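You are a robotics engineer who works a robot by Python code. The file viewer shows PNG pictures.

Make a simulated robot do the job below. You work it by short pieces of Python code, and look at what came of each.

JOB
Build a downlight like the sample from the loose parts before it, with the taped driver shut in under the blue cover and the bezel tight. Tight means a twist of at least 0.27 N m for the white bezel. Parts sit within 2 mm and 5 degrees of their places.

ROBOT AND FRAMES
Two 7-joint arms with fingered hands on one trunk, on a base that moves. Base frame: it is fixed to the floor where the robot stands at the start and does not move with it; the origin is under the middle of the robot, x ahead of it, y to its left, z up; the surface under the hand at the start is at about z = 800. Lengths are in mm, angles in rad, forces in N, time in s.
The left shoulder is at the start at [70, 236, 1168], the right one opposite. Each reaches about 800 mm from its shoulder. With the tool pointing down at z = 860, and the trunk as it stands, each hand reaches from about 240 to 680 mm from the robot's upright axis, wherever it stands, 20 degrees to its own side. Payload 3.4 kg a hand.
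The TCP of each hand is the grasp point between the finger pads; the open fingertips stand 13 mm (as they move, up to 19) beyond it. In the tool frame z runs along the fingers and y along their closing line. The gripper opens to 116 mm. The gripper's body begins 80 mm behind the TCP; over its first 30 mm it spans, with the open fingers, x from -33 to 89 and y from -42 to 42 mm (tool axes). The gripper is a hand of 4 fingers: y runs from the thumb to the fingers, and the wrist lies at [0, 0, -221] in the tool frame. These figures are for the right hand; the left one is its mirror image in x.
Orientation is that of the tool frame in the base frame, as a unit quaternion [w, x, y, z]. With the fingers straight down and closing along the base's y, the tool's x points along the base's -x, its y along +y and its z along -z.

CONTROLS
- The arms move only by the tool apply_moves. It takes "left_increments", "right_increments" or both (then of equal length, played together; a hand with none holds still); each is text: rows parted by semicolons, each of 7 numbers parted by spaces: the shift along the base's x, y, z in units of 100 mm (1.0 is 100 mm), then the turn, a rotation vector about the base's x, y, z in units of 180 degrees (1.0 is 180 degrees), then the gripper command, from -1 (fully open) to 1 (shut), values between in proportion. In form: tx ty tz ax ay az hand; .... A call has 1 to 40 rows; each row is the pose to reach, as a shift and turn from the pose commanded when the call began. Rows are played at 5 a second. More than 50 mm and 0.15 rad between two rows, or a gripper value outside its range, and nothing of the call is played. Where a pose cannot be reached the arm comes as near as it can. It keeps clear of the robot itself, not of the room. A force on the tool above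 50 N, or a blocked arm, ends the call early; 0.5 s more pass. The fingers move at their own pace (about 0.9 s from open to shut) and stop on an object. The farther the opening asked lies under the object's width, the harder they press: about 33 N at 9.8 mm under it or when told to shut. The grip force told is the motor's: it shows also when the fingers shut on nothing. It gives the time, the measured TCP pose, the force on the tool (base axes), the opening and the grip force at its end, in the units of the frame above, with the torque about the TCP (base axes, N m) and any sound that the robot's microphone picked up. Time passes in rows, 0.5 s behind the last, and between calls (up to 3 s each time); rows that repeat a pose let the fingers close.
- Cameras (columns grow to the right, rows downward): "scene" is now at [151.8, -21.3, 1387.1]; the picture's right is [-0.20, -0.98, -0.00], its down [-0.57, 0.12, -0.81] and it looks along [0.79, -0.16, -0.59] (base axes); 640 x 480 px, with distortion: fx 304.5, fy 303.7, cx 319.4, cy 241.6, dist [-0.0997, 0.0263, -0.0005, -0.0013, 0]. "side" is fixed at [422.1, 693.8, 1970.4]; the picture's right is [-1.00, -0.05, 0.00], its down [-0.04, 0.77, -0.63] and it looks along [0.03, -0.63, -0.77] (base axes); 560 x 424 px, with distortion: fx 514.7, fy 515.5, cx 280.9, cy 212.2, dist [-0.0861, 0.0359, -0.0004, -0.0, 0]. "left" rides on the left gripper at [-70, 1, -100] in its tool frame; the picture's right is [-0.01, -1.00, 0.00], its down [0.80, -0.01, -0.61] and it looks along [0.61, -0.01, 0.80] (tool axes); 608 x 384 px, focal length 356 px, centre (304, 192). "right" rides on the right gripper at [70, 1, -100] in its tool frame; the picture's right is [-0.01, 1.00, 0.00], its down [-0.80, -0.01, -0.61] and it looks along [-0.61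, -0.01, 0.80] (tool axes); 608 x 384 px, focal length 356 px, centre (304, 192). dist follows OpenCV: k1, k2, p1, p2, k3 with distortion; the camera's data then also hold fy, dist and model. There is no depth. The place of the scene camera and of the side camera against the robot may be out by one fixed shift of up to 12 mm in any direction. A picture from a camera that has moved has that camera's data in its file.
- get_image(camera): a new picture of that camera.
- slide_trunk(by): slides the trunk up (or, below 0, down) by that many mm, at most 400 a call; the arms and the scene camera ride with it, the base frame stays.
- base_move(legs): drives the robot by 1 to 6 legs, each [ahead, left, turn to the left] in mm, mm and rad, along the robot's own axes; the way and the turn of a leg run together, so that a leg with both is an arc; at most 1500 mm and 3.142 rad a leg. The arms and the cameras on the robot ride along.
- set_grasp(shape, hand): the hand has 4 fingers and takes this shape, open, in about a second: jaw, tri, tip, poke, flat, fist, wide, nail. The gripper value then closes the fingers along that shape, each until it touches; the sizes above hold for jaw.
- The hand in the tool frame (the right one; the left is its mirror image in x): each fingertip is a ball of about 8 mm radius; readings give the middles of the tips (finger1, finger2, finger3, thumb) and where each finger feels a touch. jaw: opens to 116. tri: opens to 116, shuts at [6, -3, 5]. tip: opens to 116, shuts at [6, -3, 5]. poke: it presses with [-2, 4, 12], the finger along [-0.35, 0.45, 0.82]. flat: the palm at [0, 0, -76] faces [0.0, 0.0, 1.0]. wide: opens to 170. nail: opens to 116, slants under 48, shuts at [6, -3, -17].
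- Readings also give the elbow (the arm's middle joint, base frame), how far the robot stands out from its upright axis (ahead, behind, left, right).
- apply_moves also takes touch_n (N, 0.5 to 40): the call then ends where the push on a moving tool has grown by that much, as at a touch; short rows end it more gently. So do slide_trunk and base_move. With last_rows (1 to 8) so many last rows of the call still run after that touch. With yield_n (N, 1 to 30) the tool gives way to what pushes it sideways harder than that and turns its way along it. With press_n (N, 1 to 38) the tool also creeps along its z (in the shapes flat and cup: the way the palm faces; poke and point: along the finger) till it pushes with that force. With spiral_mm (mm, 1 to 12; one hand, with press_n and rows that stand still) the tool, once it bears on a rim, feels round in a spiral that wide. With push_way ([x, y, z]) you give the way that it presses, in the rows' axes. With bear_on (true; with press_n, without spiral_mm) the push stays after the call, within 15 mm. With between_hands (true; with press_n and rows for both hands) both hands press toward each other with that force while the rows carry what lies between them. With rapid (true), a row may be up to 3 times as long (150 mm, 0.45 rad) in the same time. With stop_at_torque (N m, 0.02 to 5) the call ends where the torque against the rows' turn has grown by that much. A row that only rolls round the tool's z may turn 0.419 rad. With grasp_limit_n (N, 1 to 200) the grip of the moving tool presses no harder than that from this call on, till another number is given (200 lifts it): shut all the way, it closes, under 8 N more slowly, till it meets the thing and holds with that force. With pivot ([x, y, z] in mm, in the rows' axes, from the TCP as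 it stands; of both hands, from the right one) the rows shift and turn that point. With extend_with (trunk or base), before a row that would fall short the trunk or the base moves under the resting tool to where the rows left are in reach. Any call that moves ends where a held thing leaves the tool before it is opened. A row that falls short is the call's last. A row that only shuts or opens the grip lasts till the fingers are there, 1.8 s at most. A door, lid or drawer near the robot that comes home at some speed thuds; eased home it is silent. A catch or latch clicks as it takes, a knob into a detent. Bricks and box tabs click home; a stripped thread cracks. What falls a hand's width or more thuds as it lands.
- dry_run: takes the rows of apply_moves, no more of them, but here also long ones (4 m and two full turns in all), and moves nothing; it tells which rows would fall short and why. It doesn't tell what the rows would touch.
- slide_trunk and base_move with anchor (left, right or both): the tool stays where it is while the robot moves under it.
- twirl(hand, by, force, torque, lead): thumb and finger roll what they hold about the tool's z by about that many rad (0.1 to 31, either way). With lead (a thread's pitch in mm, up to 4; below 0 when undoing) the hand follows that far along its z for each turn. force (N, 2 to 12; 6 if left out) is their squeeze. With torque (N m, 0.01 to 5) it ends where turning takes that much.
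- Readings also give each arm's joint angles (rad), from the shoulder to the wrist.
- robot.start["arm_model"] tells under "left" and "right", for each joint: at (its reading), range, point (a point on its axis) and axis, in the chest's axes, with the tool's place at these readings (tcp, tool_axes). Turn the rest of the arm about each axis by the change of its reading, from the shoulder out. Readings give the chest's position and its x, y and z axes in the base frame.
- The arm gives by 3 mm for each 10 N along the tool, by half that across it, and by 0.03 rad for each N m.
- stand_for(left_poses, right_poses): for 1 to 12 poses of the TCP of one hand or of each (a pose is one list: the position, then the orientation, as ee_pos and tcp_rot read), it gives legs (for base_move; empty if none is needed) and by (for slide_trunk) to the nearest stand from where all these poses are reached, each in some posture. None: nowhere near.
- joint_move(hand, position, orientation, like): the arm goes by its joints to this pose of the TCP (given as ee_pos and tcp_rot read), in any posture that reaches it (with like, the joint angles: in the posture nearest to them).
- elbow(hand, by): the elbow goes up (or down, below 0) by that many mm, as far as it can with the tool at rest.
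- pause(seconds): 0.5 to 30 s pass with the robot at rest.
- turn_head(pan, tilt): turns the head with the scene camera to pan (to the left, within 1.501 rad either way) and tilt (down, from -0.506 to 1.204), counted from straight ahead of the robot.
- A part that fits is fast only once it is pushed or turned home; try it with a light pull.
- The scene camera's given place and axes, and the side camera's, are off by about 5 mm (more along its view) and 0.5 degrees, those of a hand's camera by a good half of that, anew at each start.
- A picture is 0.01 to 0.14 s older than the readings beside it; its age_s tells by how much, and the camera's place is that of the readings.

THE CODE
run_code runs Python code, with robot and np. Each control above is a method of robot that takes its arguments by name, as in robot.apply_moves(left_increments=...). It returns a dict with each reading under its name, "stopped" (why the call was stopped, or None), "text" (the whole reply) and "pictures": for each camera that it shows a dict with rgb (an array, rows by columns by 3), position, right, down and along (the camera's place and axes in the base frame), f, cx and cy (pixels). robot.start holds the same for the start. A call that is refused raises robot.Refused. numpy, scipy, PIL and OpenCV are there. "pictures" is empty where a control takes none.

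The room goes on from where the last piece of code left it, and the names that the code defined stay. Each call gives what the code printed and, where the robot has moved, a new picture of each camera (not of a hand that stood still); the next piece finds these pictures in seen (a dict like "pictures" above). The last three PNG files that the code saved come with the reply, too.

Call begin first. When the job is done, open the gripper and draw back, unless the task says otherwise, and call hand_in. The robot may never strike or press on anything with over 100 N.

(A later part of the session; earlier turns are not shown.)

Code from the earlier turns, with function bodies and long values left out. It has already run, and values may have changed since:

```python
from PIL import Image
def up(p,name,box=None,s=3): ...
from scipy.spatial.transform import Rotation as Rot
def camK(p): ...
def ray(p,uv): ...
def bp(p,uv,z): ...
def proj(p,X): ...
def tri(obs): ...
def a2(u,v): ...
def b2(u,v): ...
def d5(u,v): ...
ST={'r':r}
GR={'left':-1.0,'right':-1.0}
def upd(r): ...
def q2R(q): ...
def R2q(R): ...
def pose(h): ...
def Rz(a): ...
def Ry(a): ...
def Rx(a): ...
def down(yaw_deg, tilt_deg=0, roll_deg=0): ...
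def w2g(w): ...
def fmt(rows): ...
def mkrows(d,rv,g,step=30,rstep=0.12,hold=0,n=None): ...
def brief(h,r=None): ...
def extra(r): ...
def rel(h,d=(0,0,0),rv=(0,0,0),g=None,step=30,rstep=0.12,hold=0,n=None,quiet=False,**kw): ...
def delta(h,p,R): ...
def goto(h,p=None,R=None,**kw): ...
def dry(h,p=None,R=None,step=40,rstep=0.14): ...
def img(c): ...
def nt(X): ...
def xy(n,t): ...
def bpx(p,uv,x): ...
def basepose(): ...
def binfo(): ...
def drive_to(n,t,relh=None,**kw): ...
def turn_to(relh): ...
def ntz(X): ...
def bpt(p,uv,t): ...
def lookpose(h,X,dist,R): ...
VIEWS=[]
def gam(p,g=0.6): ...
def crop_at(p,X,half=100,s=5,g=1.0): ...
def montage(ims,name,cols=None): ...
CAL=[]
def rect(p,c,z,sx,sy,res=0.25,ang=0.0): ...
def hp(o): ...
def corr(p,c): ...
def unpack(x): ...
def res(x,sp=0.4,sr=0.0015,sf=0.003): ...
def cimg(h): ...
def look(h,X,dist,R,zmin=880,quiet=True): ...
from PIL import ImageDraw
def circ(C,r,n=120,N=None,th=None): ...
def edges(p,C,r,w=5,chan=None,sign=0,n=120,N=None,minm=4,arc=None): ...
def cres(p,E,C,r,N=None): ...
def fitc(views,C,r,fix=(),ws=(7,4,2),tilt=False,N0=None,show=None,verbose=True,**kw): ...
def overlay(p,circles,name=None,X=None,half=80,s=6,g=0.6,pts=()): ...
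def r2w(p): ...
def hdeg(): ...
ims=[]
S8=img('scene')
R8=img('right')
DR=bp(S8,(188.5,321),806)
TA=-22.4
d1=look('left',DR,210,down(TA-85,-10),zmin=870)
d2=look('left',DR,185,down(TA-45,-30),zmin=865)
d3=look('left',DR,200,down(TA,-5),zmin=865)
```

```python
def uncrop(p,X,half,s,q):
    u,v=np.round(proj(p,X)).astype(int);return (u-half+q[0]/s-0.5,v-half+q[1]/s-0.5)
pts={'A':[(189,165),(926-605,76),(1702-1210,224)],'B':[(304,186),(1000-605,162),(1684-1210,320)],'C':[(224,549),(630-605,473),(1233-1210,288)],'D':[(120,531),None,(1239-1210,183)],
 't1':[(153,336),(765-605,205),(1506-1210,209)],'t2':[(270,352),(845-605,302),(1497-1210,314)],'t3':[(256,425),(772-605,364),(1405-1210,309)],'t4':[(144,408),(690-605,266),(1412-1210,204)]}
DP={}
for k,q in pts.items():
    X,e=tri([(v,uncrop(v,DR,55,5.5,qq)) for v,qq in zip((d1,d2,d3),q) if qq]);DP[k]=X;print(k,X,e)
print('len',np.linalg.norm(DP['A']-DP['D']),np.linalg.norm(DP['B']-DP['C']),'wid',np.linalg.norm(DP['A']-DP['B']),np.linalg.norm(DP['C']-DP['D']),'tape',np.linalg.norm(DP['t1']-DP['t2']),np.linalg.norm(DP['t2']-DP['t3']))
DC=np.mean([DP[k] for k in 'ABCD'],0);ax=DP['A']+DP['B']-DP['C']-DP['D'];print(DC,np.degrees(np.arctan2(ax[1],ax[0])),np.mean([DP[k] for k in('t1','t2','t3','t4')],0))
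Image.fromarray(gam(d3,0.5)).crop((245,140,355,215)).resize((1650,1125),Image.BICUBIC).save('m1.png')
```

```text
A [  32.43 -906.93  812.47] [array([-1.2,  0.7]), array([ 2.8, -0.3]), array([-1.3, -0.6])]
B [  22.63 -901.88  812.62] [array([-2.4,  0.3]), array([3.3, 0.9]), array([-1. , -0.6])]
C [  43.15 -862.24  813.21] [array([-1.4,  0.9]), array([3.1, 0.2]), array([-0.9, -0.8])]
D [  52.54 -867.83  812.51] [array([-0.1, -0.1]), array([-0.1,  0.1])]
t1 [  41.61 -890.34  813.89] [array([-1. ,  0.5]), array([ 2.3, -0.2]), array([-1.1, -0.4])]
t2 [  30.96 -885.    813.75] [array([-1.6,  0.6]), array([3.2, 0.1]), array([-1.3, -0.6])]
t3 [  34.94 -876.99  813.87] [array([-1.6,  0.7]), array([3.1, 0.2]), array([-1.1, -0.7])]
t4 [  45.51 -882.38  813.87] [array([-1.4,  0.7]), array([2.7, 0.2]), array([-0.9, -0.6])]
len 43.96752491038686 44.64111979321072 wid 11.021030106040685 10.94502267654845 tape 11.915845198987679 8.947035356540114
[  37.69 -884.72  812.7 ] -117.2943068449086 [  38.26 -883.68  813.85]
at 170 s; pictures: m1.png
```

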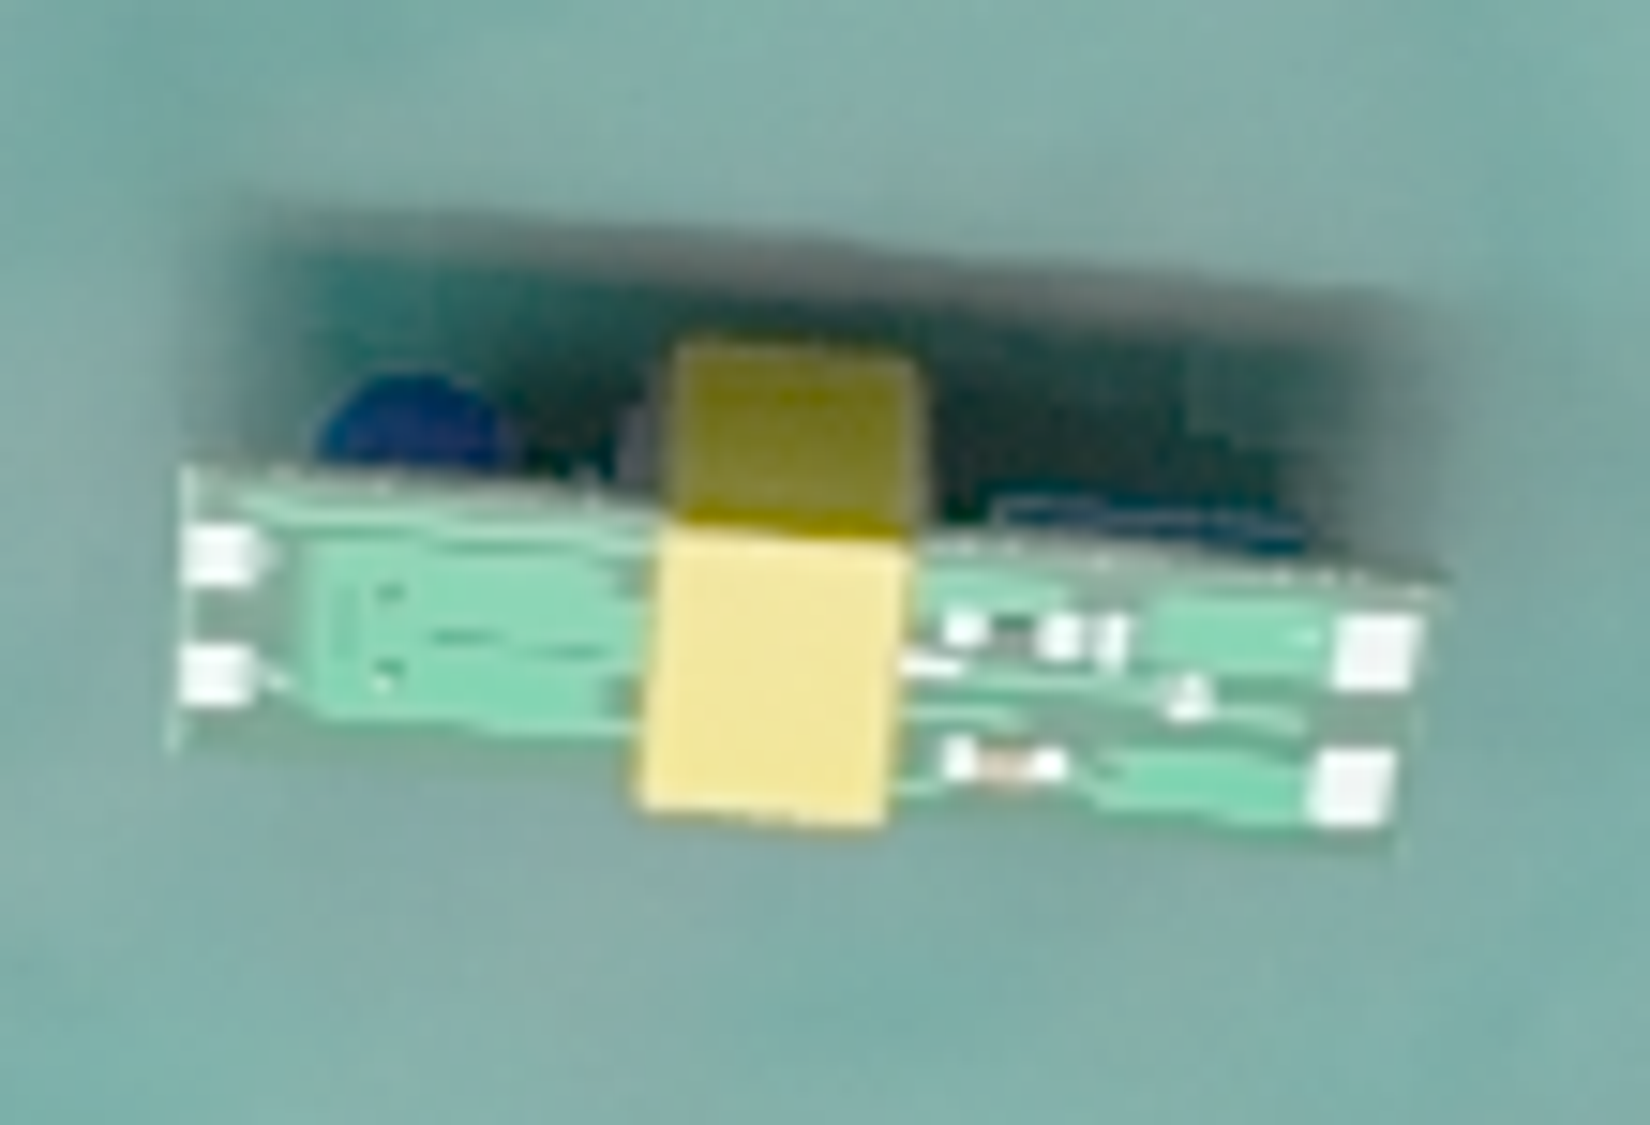

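```python
def campose(h):
    # tool pose as implied by a new picture's camera data
    p=img(h);K,d,Rc,cc=camK(p);return cc,Rc
goto('left',[20,-880,900],down(TA-85,0),quiet=True)
upd(robot.set_grasp(shape='poke',hand='left'))
T0=np.r_[xy(320,-800),830]
goto('left',T0,down(TA-85,0),hold=2)
for i in range(4):
    upd(robot.pause(seconds=0.5));p=img('left');print(pose('left')[0],p['position'],ST['r']['left_mean force'] if 'left_mean force' in ST['r'] else None)
r=rel('left',[0,0,-24],step=1.5,touch_n=2)
print(r['text'])
upd(robot.pause(seconds=1));brief('left');print(ST['r']['left_mean force'],ST['r']['left_fingertips'],img('left')['position'])
r=rel('left',[0,0,25])
```

```text
left pos [  -7.  -861.8  830.5] yaw -107.7 z [-0.001, 0.002, -1.0] F [0.3, 0.2, -0.1] T [0.02, 0.02, 0.0] w 0.0 gf 0.1 elb [-81.3, -576.6, 1140.5] q [1.403, 1.035, -1.782, 2.032, -1.813, 1.293, -2.028] stop None
  > left_mean force: [0.05, -0.36, -0.8]
  > right_mean force: [-0.16, 0.45, 0.02]
  > left joints allow a turn about the tool's z of: [0.873, -5.061]
[  -7.2 -861.5  830.8] [ -28.9 -927.9  930.7] [-0.06, 0.12, -0.17]
[  -7.  -861.6  830.9] [ -28.8 -927.9  930.8] [-0.06, -0.2, -0.28]
[  -7.  -861.6  830.9] [ -28.8 -927.9  930.8] [-0.06, 0.12, 0.13]
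[  -7.1 -861.6  830.9] [ -28.8 -928.   930.8] [-0.33, 0.12, 0.37]
left pos [  -9.6 -861.   816.2] yaw -107.7 z [-0.001, 0.002, -1.0] F [-0.8, 1.0, 2.5] T [0.02, 0.04, 0.0] w 0.0 gf 0.1 elb [-78.3, -579.6, 1138.6] q [1.374, 1.023, -1.794, 2.014, -1.841, 1.265, -2.023] stop stopped in row 12 (left hand): the force on the tool changed by as much as was asked; the commanded pose now lies on the row's line, as far along as the tool got
  > left_touch: [-, -, -, [-2.6, -2.5, 16.4]]
  > left joints allow a turn about the tool's z of: [0.873, -5.061]
  > stopped in row 12 (left hand): the force on the tool changed by as much as was asked; the commanded pose now lies on the row's line, as far along as the tool got
clock: 181.3
left_ee_pos: [-9.6, -861.0, 816.2]
left_tcp_rot: [-0.001, 0.807, 0.59, 0.0]
left_wrist_force: [-0.8, 1.0, 2.5]
left_wrist_torque: [0.02, 0.04, 0.0]
left_gripper_width: 0.0
left_grasp_force: 0.1
left_shape: poke
left_fingertips: [[-19.2, 11.7, -20.8], [19.4, 12.5, -21.2], [19.3, -13.2, -20.7], [-1.1, 0.5, 6.3]]
left_touch: [-, -, -, [-2.6, -2.5, 16.4]]
left_joint angles: [1.374, 1.023, -1.794, 2.014, -1.841, 1.265, -2.023]
left_elbow: [-78.3, -579.6, 1138.6]
right_ee_pos: [-235.6, -1312.4, 1260.0]
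right_tcp_rot: [0.0, 0.189, 0.982, 0.001]
right_wrist_force: [0.4, 0.1, -0.1]
right_wrist_torque: [0.02, 0.01, -0.02]
right_gripper_width: 115.9
right_grasp_force: 0.1
right_shape: jaw
right_fingertips: [[19.2, 65.2, 5.1], [-19.2, 65.7, 4.8], [-18.8, -66.4, 5.1], [19.2, -65.9, 3.7]]
right_joint angles: [-0.019, 2.391, 0.565, 1.71, -0.648, 1.817, 2.093]
right_elbow: [-527.1, -1336.5, 1383.5]
left joints allow a turn about the tool's z of: [0.873, -5.061]
trunk travel left (down, up): [-682.0, 258.0]
robot x, y, heading: [-463.2, -917.3, -0.379]
stands out: [473.0, 263.0, 523.0, 489.0]
chest position: [-462.8, -918.6, 1176.1]
chest axes: [[0.9285, -0.3712, -0.0019], [0.3712, 0.9286, 0.0002], [0.0017, -0.0008, 1.0]]
head pan, tilt: [-0.201, 0.798]
stopped in row 12 (left hand): the force on the tool changed by as much as was asked; the commanded pose now lies on the row's line, as far along as the tool got
left pos [  -9.7 -860.8  817.5] yaw -107.7 z [-0.001, 0.002, -1.0] F [-0.3, 0.1, -0.5] T [-0.03, 0.03, 0.03] w 0.0 gf 0.1 elb [-78.3, -579.6, 1138.6] q [1.375, 1.021, -1.792, 2.012, -1.84, 1.267, -2.025] stop None
[-0.17, -0.1, 0.52] [[-19.2, 11.7, -20.8], [19.4, 12.5, -21.2], [19.3, -13.2, -20.7], [-1.1, 0.5, 6.3]] [ -28.8 -928.3  916.1]
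left pos [  -9.9 -859.9  839.3] yaw -107.7 z [-0.002, -0.001, -1.0] F [-0.8, 0.5, 0.5] T [0.0, 0.01, 0.0] w 0.0 gf 0.0 elb [-80.6, -575.7, 1145.2] q [1.412, 1.049, -1.763, 2.054, -1.801, 1.316, -2.026] stop None
  > left joints allow a turn about the tool's z of: [0.873, -5.061]
at 183 s; pictures: scene, left, side
```

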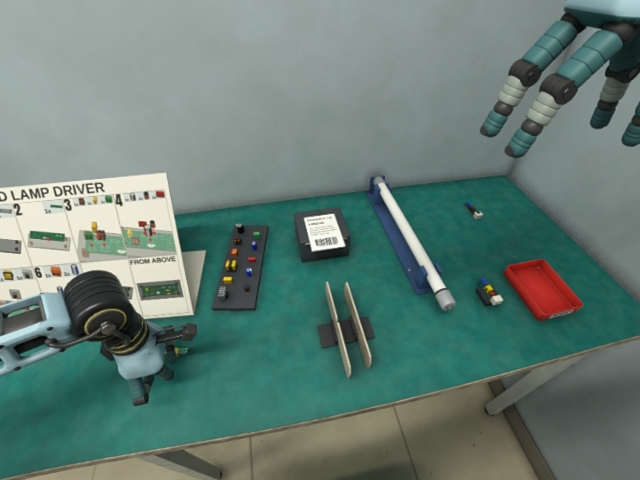

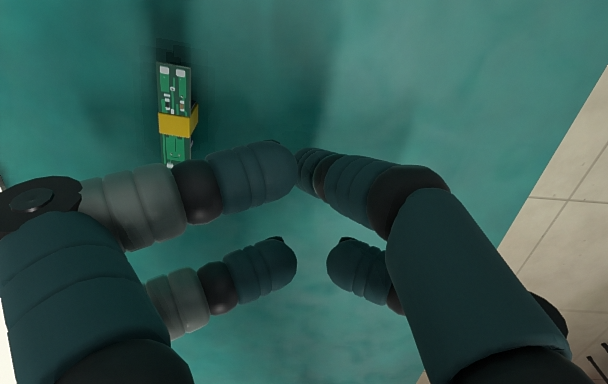

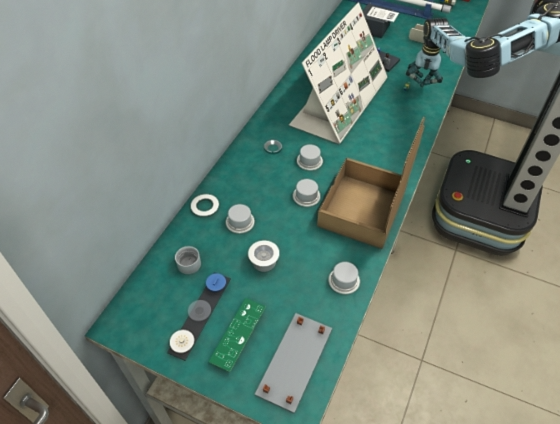

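```python
A=[];B=[]
for v in VIEWS+CAL:
    raw=v.get('raw',v);p,R=raw['tcp'];K,d,Rc,cc=camK(raw);A.append(R.T@(cc-p));B.append(Rc@R)
A=np.array(A);print(len(A),A.mean(0),A.std(0))
RCT={'left':Rot.from_matrix(np.array(B)).mean().as_matrix()};print(np.round(RCT['left'],4).tolist())
CT={'left':np.array([-69.8,0.8,-99.6])}
def tool_of(v,h='left'):
    raw=v.get('raw',v);K,d,Rc,cc=camK(raw);R=Rc.T@RCT[h];return cc-R@CT[h],R
def snap(h='left',wait=0.5):
    if wait: upd(robot.pause(seconds=wait))
    v=cimg(h);v['p'],v['R']=tool_of(v,h);return v
u=ax/np.linalg.norm(ax);u[2]=0
rel('left',[0,0,10],quiet=True)
v=snap();print(v['p'],pose('left')[0])
NAIL=np.array([-2.6,-2.5,16.4])
tgt=DC+u*18
d=tgt-(v['p']+v['R']@NAIL);d[2]=0
rel('left',d,hold=2,quiet=True)
v=snap();print('nail',v['p']+v['R']@NAIL,'target',tgt)
va=v
dz=809-(v['p']+v['R']@NAIL)[2]
r=rel('left',[0,0,dz],step=1.0,touch_n=2)
vb=snap();print('nail',vb['p']+vb['R']@NAIL,ST['r']['left_mean force'])
sb=img('scene')
montage([crop_at(va,DC,100,4,0.7),crop_at(vb,DC,100,4,0.7)],'m1.png',2)
```

```text
33 [-69.61   0.42 -99.43] [0.89 1.03 1.05]
[[-0.0093, -1.0, -0.0001], [0.7947, -0.0073, -0.6069], [0.6069, -0.0058, 0.7948]]
[  -9.73 -860.19  850.87] [ -10.  -860.2  850.9]
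nail [  28.41 -901.56  836.84] target [  29.43 -900.71  812.7 ]
left pos [  32.6 -899.   830.2] yaw -107.7 z [-0.001, 0.002, -1.0] F [0.4, 0.3, -0.1] T [0.02, 0.0, 0.04] w 0.0 gf 0.1 elb [-58.5, -620.6, 1139.2] q [1.388, 0.862, -1.726, 1.801, -1.759, 1.312, -2.094] stop stopped in row 24 (left hand): the force on the tool changed by as much as was asked; the commanded pose now lies on the row's line, as far along as the tool got
  > left joints allow a turn about the tool's z of: [0.873, -5.061]
  > stopped in row 24 (left hand): the force on the tool changed by as much as was asked; the commanded pose now lies on the row's line, as far along as the tool got
nail [  27.64 -900.35  812.72] [0.25, 0.18, 0.51]
at 192 s; pictures: scene, left, side, m1.png
```

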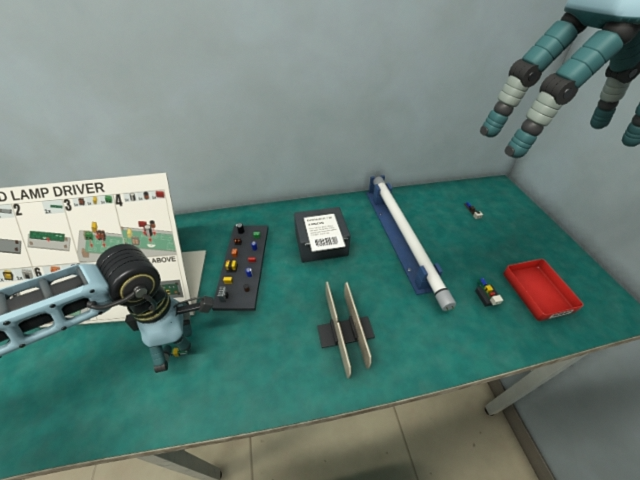

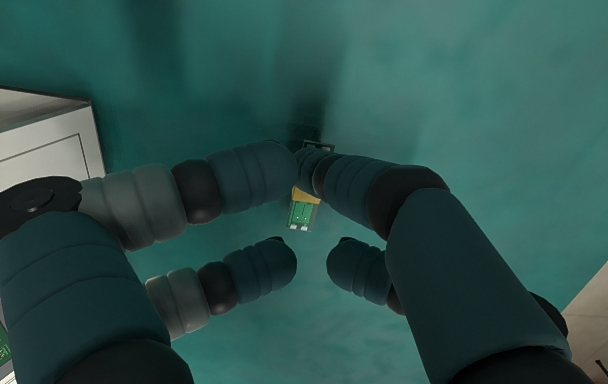

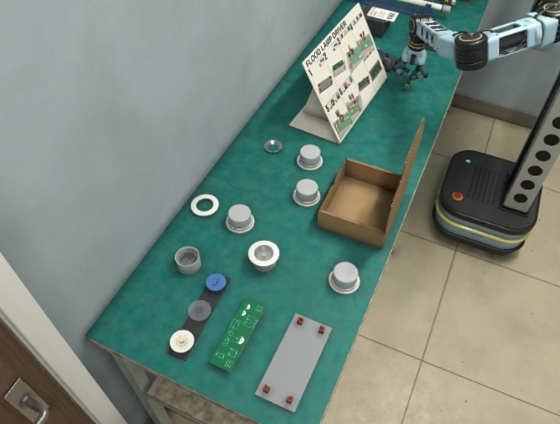

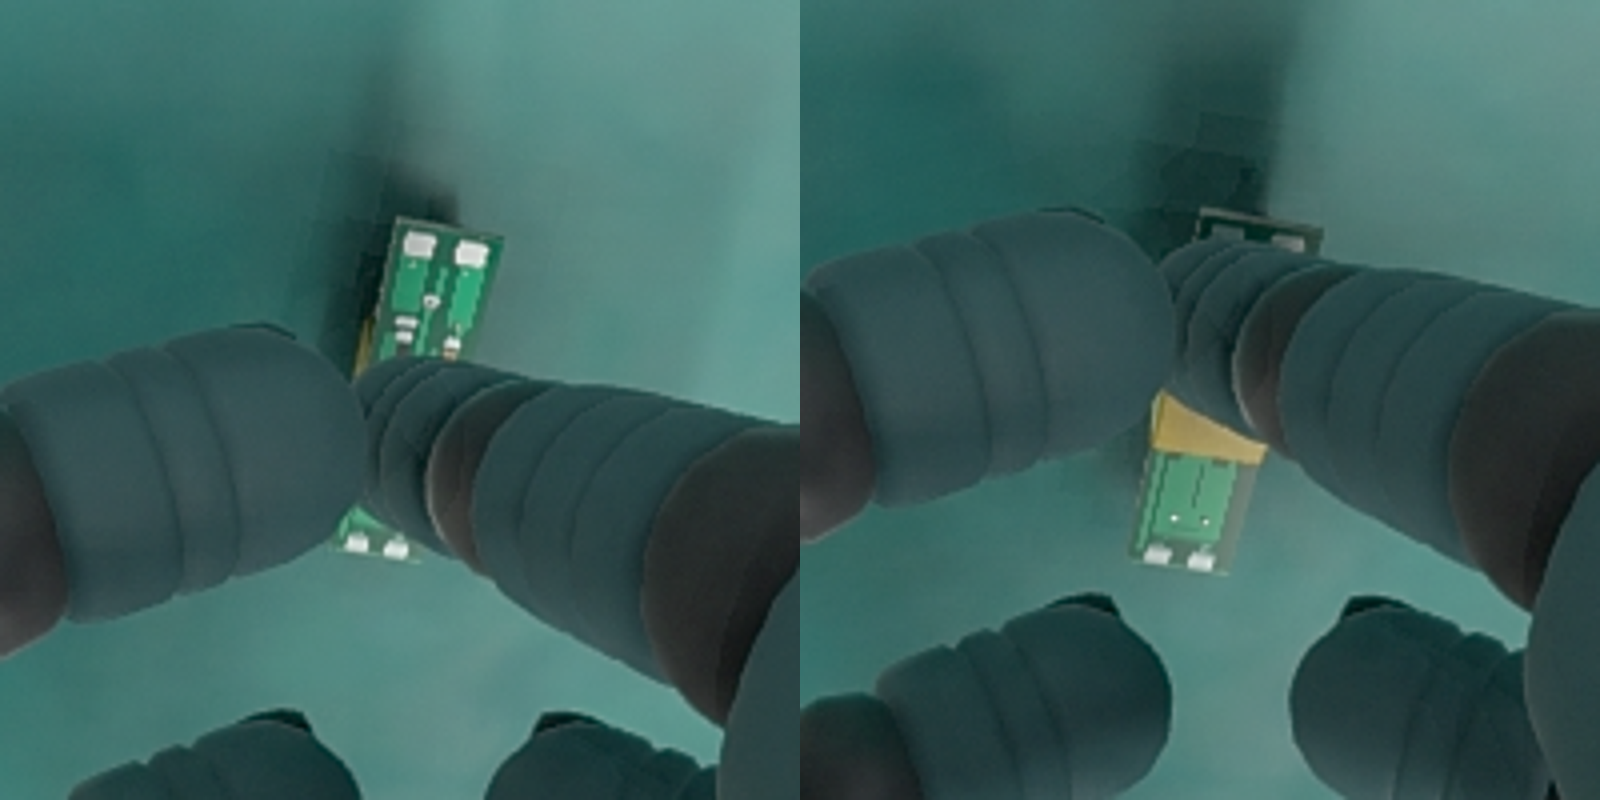

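```python
rel('left',[0,0,45],step=10,quiet=True)
upd(robot.set_grasp(shape='jaw',hand='left'));GR['left']=-1
def servo(p,R,h='left',tol=0.7,it=3,**kw):
    # move the tool (as the camera data tell it) to p,R
    for i in range(it):
        v=snap(h)
        d=np.array(p)-v['p'];rv=Rot.from_matrix(R@v['R'].T).as_rotvec()
        if np.linalg.norm(d)<tol and np.linalg.norm(rv)<0.006: return v
        rel(h,d,rv,hold=2,quiet=True,**kw)
    return snap(h)
rel('left',g=w2g(30),hold=4,quiet=True)
v=servo(np.r_[DC[:2],838],down(-117.3),it=2,step=15)
print(v['p'],ST['r']['left_fingertips'],ST['r']['left_gripper_width'])
im=overlay(v,[],X=DC,half=100,s=5,g=0.7,pts=[DP[k] for k in DP]);im.save('m1.png')
```

```text
[  38.38 -884.35  837.27] [[-19.4, 23.3, 4.3], [18.2, 22.3, 5.0], [18.6, -22.8, 5.2], [-19.0, -22.4, 4.7]] 27.2
at 200 s; pictures: scene, left, side, m1.png
```

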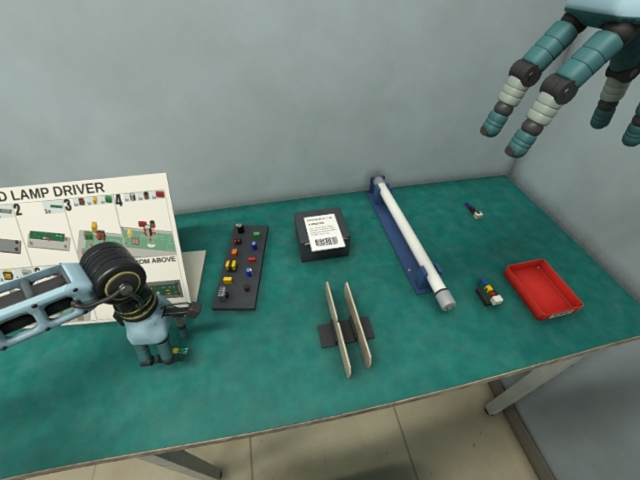

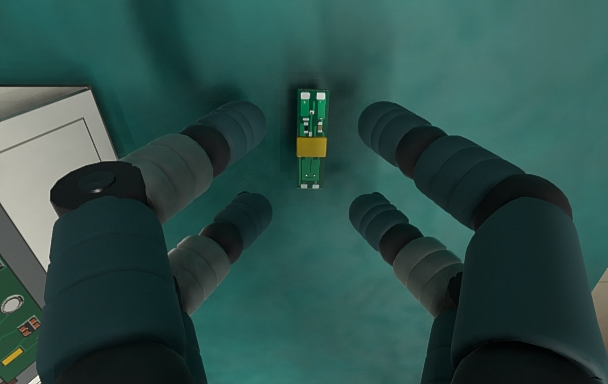

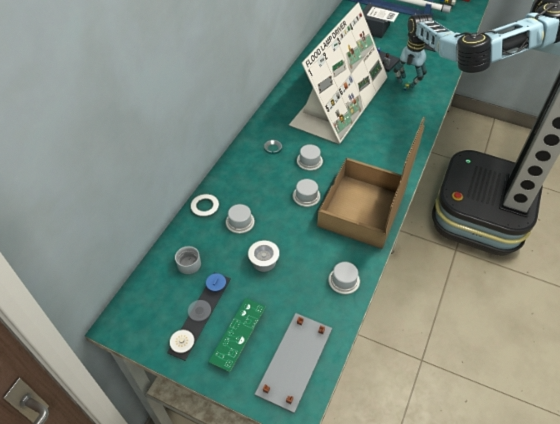

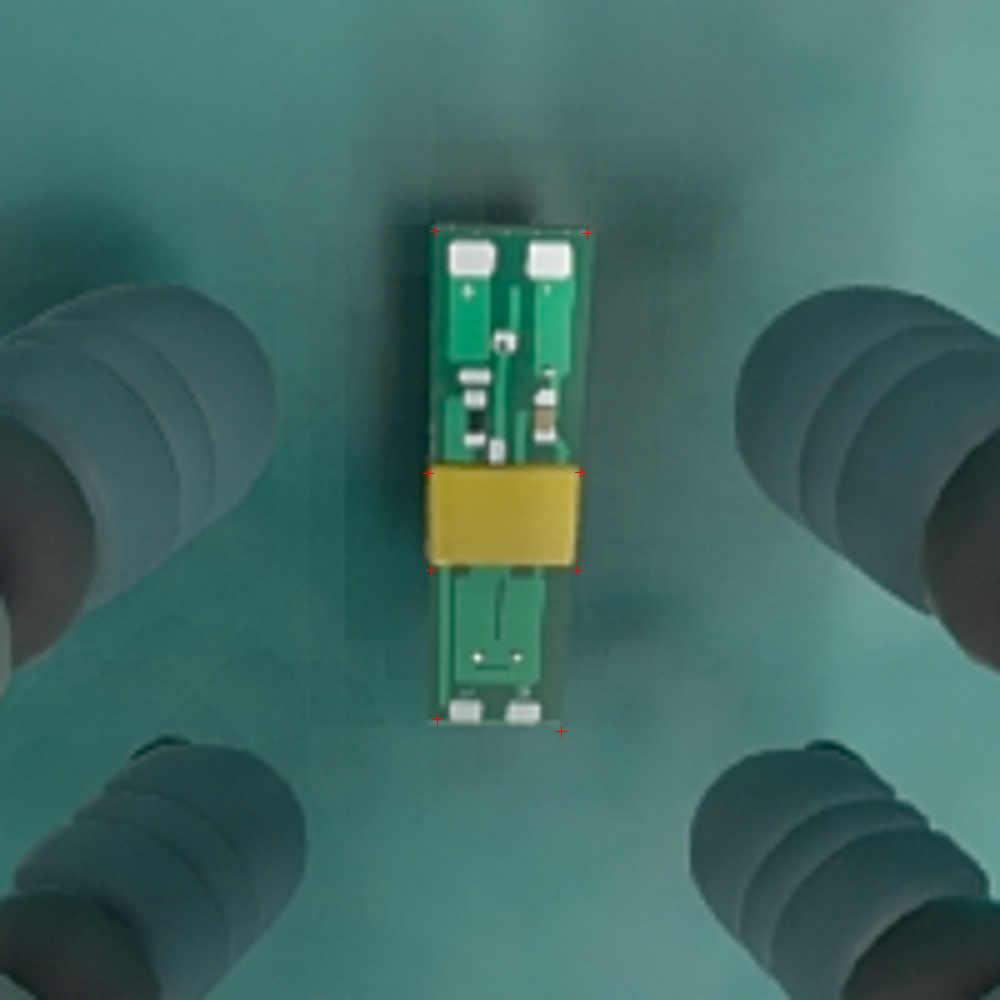

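```python
def tips_overlay(v,tips,X,half=110,s=4.5,pts=(),circles=()):
    im=overlay(v,circles,X=X,half=half,s=s,g=0.6,pts=pts);dr=ImageDraw.Draw(im)
    o=np.round(proj(v,X)).astype(int)-half
    for t_ in tips:
        W=v['p']+v['R']@np.array(t_);dv_=W-v['position'];D=np.linalg.norm(dv_);dv_/=D
        for q in (proj(v,circ(W-dv_*64/D,8*np.sqrt(1-64/D**2),40,N=dv_))-o+0.5)*s: dr.ellipse([q[0]-1,q[1]-1,q[0]+1,q[1]+1],fill=(255,255,0))
    return im
tips_overlay(v,[[-19,22.7,4.8],[19,22.7,4.8],[19,-22.7,4.8],[-19,-22.7,4.8]],v['p']).save('m1.png')
d=np.r_[DC[:2]-v['p'][:2],-15]
rel('left',d,step=5,hold=2,quiet=True)
rel('left',g=w2g(20),hold=3,quiet=True)
r=rel('left',[0,0,-11],step=1,touch_n=2)
v=snap();print(v['p'],ST['r']['left_mean force'],DC)
tips_overlay(v,ST['r']['left_fingertips'],v['p'],pts=[DP[k] for k in DP]).save('m2.png')
```

```text
left pos [  37.8 -885.1  813. ] yaw -117.3 z [-0.002, -0.001, -1.0] F [-0.4, -0.1, 0.0] T [0.01, -0.01, 0.0] w 20.4 gf 0.1 elb [-66.3, -610.1, 1127.2] q [1.353, 0.895, -1.73, 1.784, -1.78, 1.279, -2.307] stop stopped in row 11 (left hand): the force on the tool changed by as much as was asked; the commanded pose now lies on the row's line, as far along as the tool got
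  > left joints allow a turn about the tool's z of: [0.698, -5.411]
  > stopped in row 11 (left hand): the force on the tool changed by as much as was asked; the commanded pose now lies on the row's line, as far along as the tool got
[  38.28 -883.83  814.52] [0.09, -0.05, 0.31] [  37.69 -884.72  812.7 ]
at 206 s; pictures: scene, left, side, m1.png, m2.png
```

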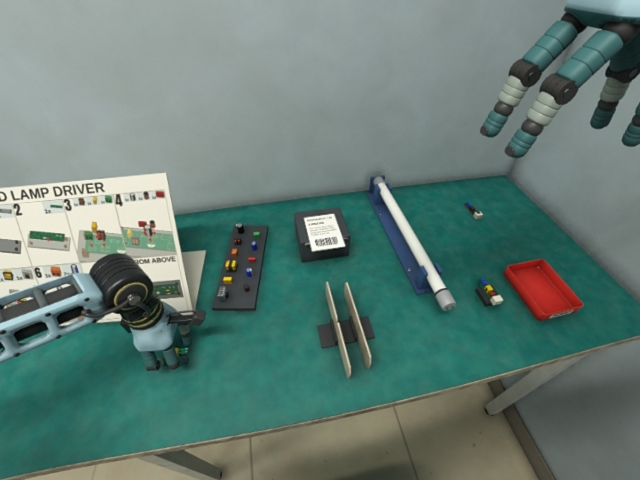

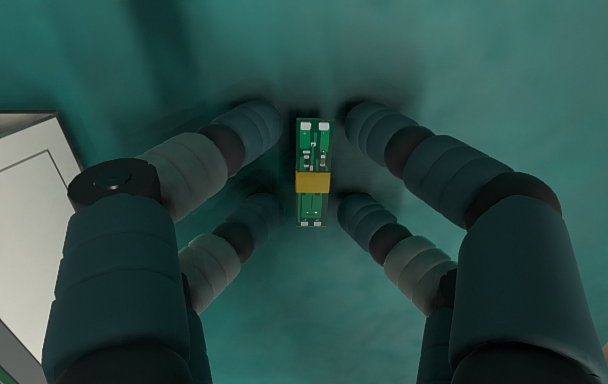

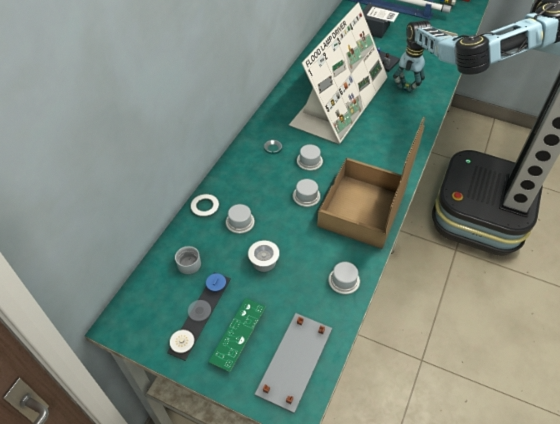

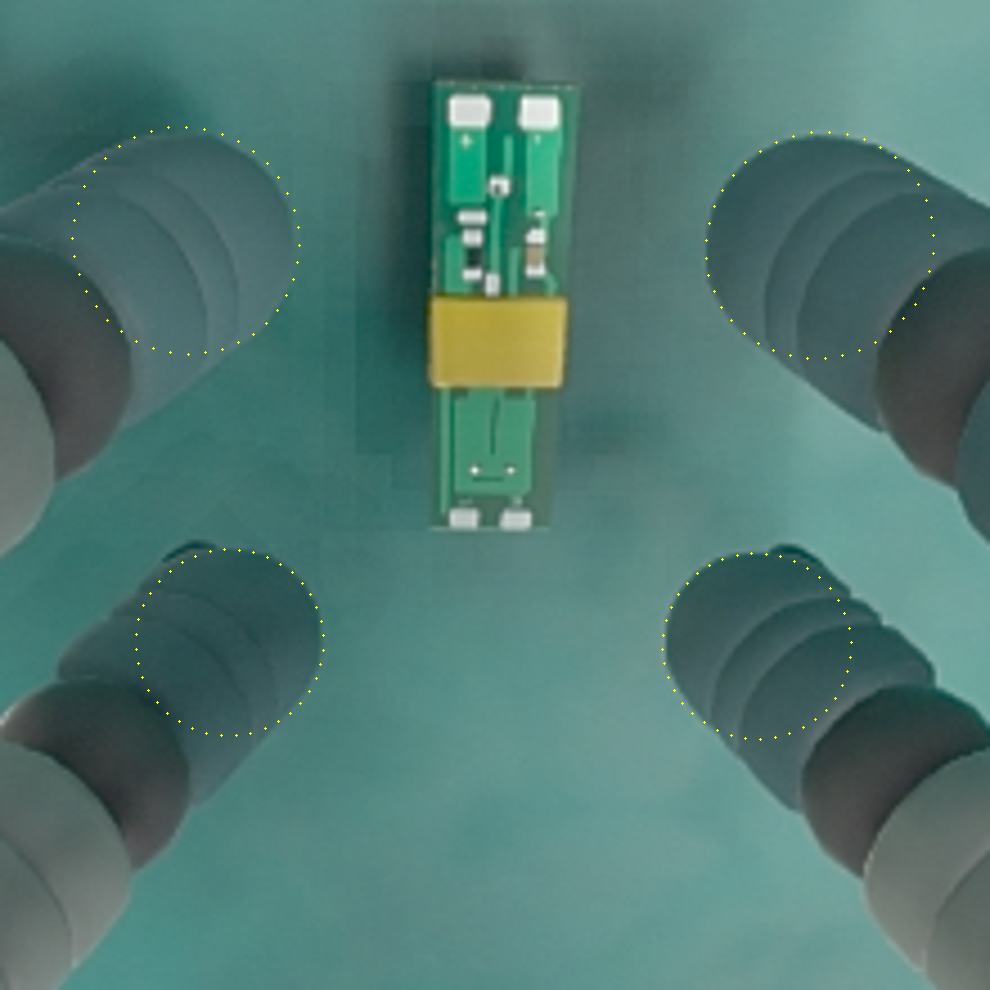

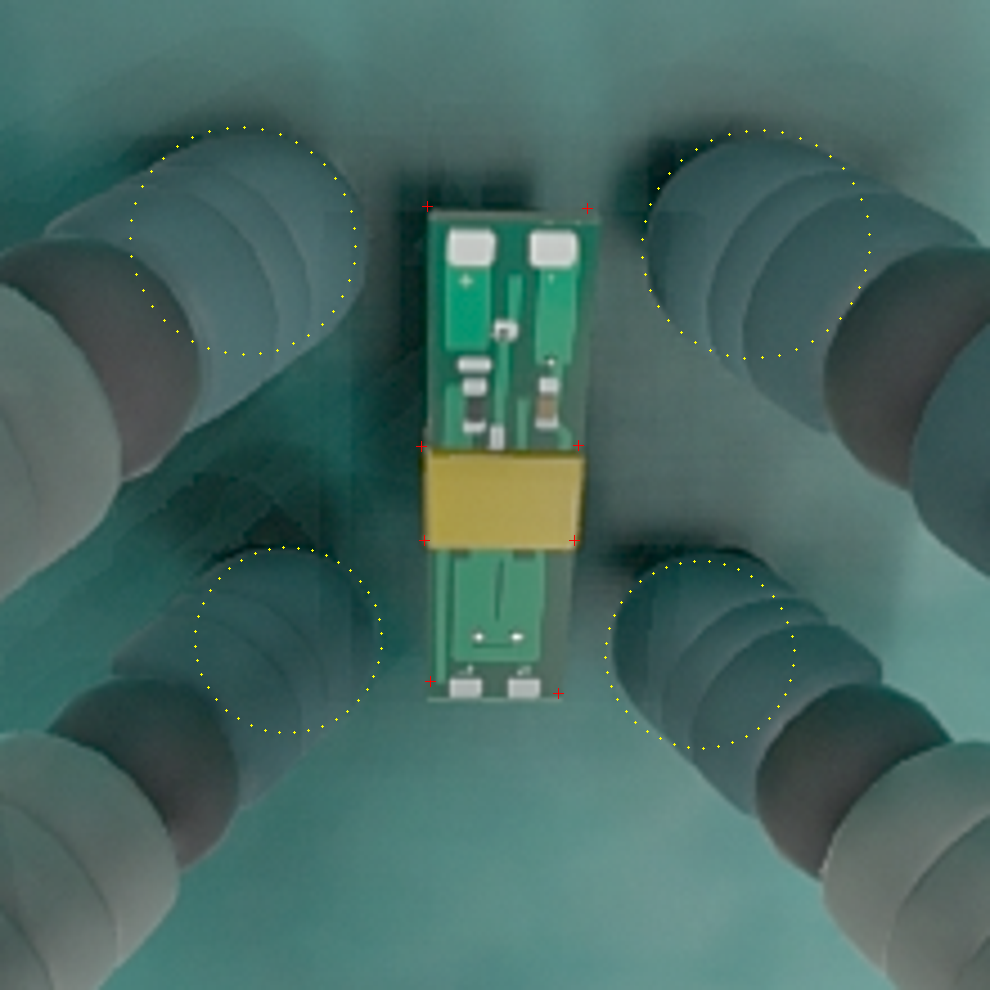

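```python
rel('left',[0,0,0.8],hold=1,quiet=True)
r=rel('left',g=1,hold=3,grasp_limit_n=7)
print(r['left_fingertips'])
g1=snap()
r=rel('left',[0,0,30],step=4,hold=2)
g2=snap()
montage([crop_at(g,g['p'],100,4.5,0.6) for g in (g1,g2)],'m1.png',2)
```

```text
left pos [  37.7 -884.9  813.2] yaw -117.3 z [-0.002, -0.001, -1.0] F [0.0, -0.5, 0.4] T [-0.01, -0.01, 0.01] w 7.8 gf 7.4 elb [-66.3, -610.1, 1127.2] q [1.353, 0.895, -1.73, 1.784, -1.78, 1.279, -2.307] stop None
  > left_mean force: [0.02, 0.1, 0.07]
  > left_touch: [[-18.6, 5.5, 5.0], [17.6, 5.1, 3.1], [18.0, -5.7, 2.9], [-19.4, -5.0, 3.3]]
  > right_mean force: [0.12, 0.11, -0.1]
  > left joints allow a turn about the tool's z of: [0.698, -5.411]
[[-18.9, 10.7, 5.2], [19.4, 10.1, 4.0], [19.4, -11.1, 4.3], [-19.0, -11.5, 4.2]]
left pos [  37.7 -882.8  845.7] yaw -117.3 z [-0.002, -0.001, -1.0] F [-0.7, 0.2, -1.2] T [0.01, 0.01, 0.03] w 7.3 gf 7.4 elb [-65.7, -604.0, 1140.2] q [1.4, 0.925, -1.698, 1.833, -1.742, 1.342, -2.304] stop None
  > left_mean force: [-0.53, 0.15, 0.34]
  > left_touch: [[-19.0, 6.4, 3.1], [18.0, 4.9, 2.5], [18.0, -6.0, 2.5], [-19.0, -4.8, 3.3]]
  > right_mean force: [0.2, -0.21, 0.04]
  > left joints allow a turn about the tool's z of: [0.698, -5.236]
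at 211 s; pictures: scene, left, side, m1.png
```

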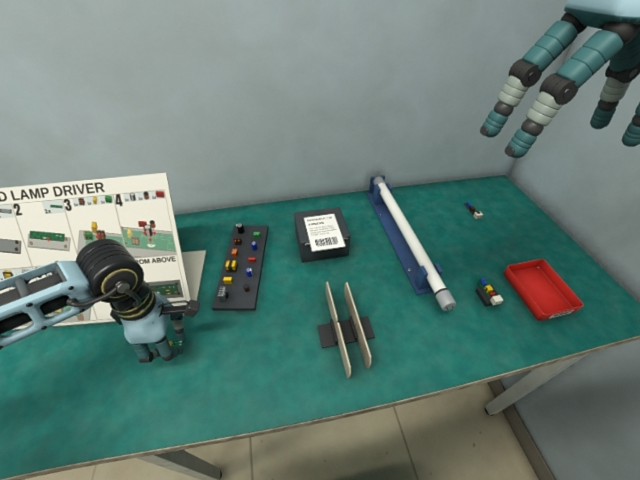

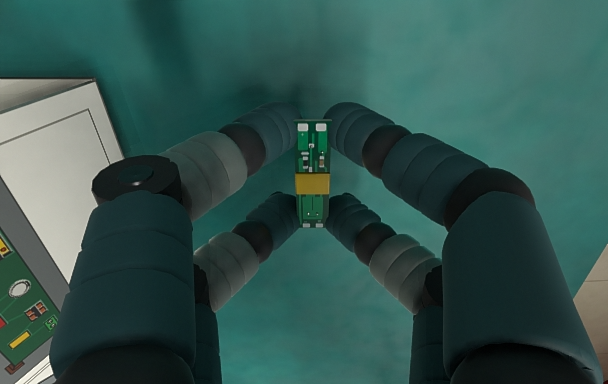

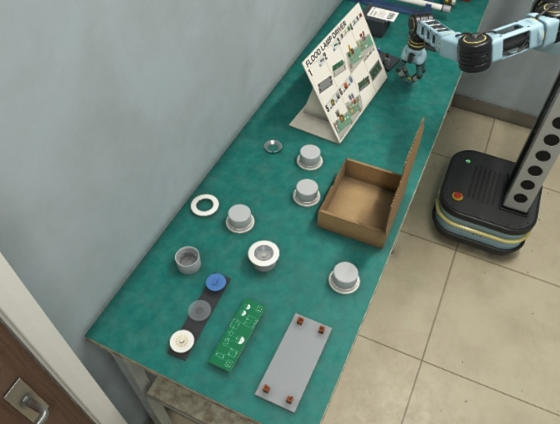

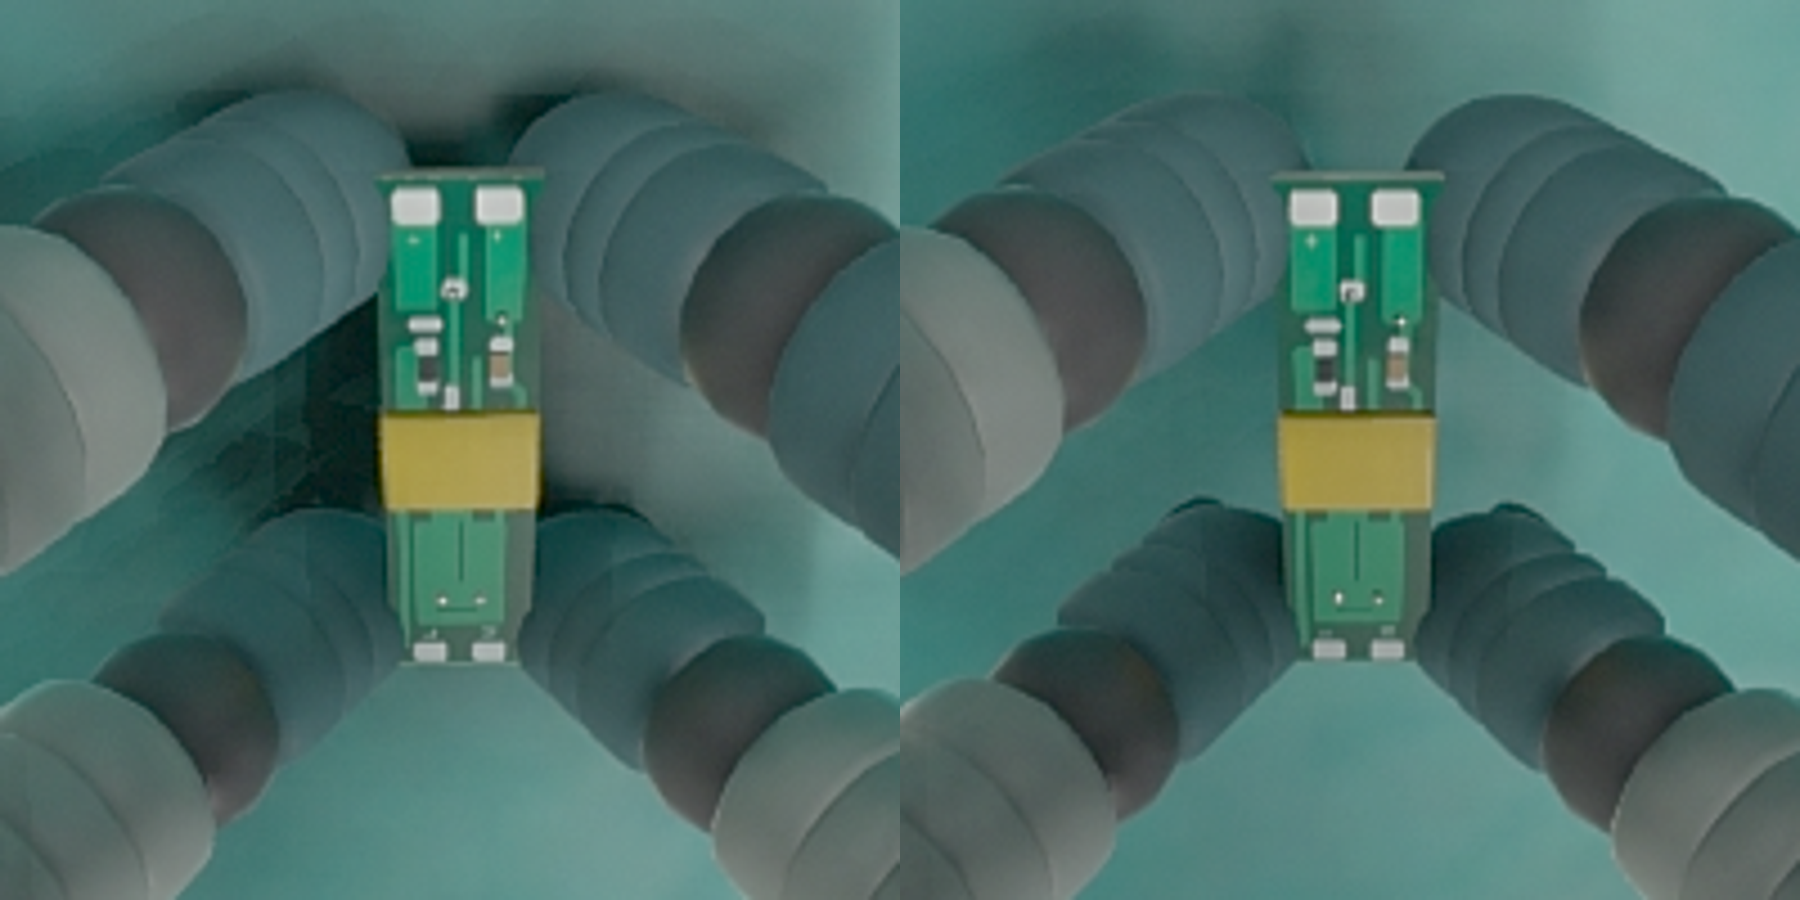

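```python
rel('left',np.r_[xy(-30,0),150],step=20,quiet=True)
goto('left',r2w([400,130,1190]),down(hdeg()-80,0),step=25)
g3=snap()
r=drive_to(-160,-1000)
r=drive_to(-160,150,-20)
brief('left');print(ST['r'].get('left_touch'))
g4=snap()
montage([crop_at(g,g['p'],100,4.5,0.6) for g in (g3,g4)],'m1.png',2)
```

```text
left pos [ -40.9 -945.6 1191.3] yaw -101.8 z [0.002, 0.01, -1.0] F [0.6, -0.2, -0.5] T [-0.04, 0.0, 0.02] w 7.1 gf 6.9 elb [-80.3, -660.3, 1307.9] q [2.192, 0.653, -1.567, 1.714, -1.014, 1.869, -1.824] stop None
  > left_touch: [[-19.3, 5.4, 3.7], [17.9, 5.0, 4.0], [17.9, -5.4, 2.9], [-18.5, -4.9, 4.3]]
  > left joints allow a turn about the tool's z of: [1.222, -5.236]
base xy [-526.7 -864.8] nt [ -157.41 -1000.26] rel heading 0.5 chest [-526.4, -864.1, 1174.8] out [458.0, 263.0, 443.0, 489.0]
stopped None
  > left_touch: [[-19.2, 6.4, 4.5], [17.8, 4.4, 4.2], [18.0, -5.7, 2.9], [-19.6, -4.7, 3.5]]
base xy [-116.   187.7] nt [-178.77  129.33] rel heading -18.2 chest [-117.9, 185.1, 1175.6] out [460.0, 263.0, 443.0, 488.0]
stopped None
  > left_touch: [[-19.2, 6.1, 3.4], [17.8, 3.8, 3.4], [18.0, -6.3, 2.5], [-19.0, -4.7, 3.9]]
left pos [ 270.8   22.4 1190.8] yaw -120.8 z [0.003, 0.002, -1.0] F [-1.2, -0.3, -0.2] T [0.0, 0.0, 0.04] w 7.3 gf 7.2 elb [323.1, 305.7, 1312.1] q [2.19, 0.656, -1.567, 1.717, -1.018, 1.866, -1.826] stop None
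[[-19.2, 6.1, 3.4], [17.8, 3.8, 3.4], [18.0, -6.3, 2.5], [-19.0, -4.7, 3.9]]
at 226 s; pictures: scene, right, left, side, m1.png
```

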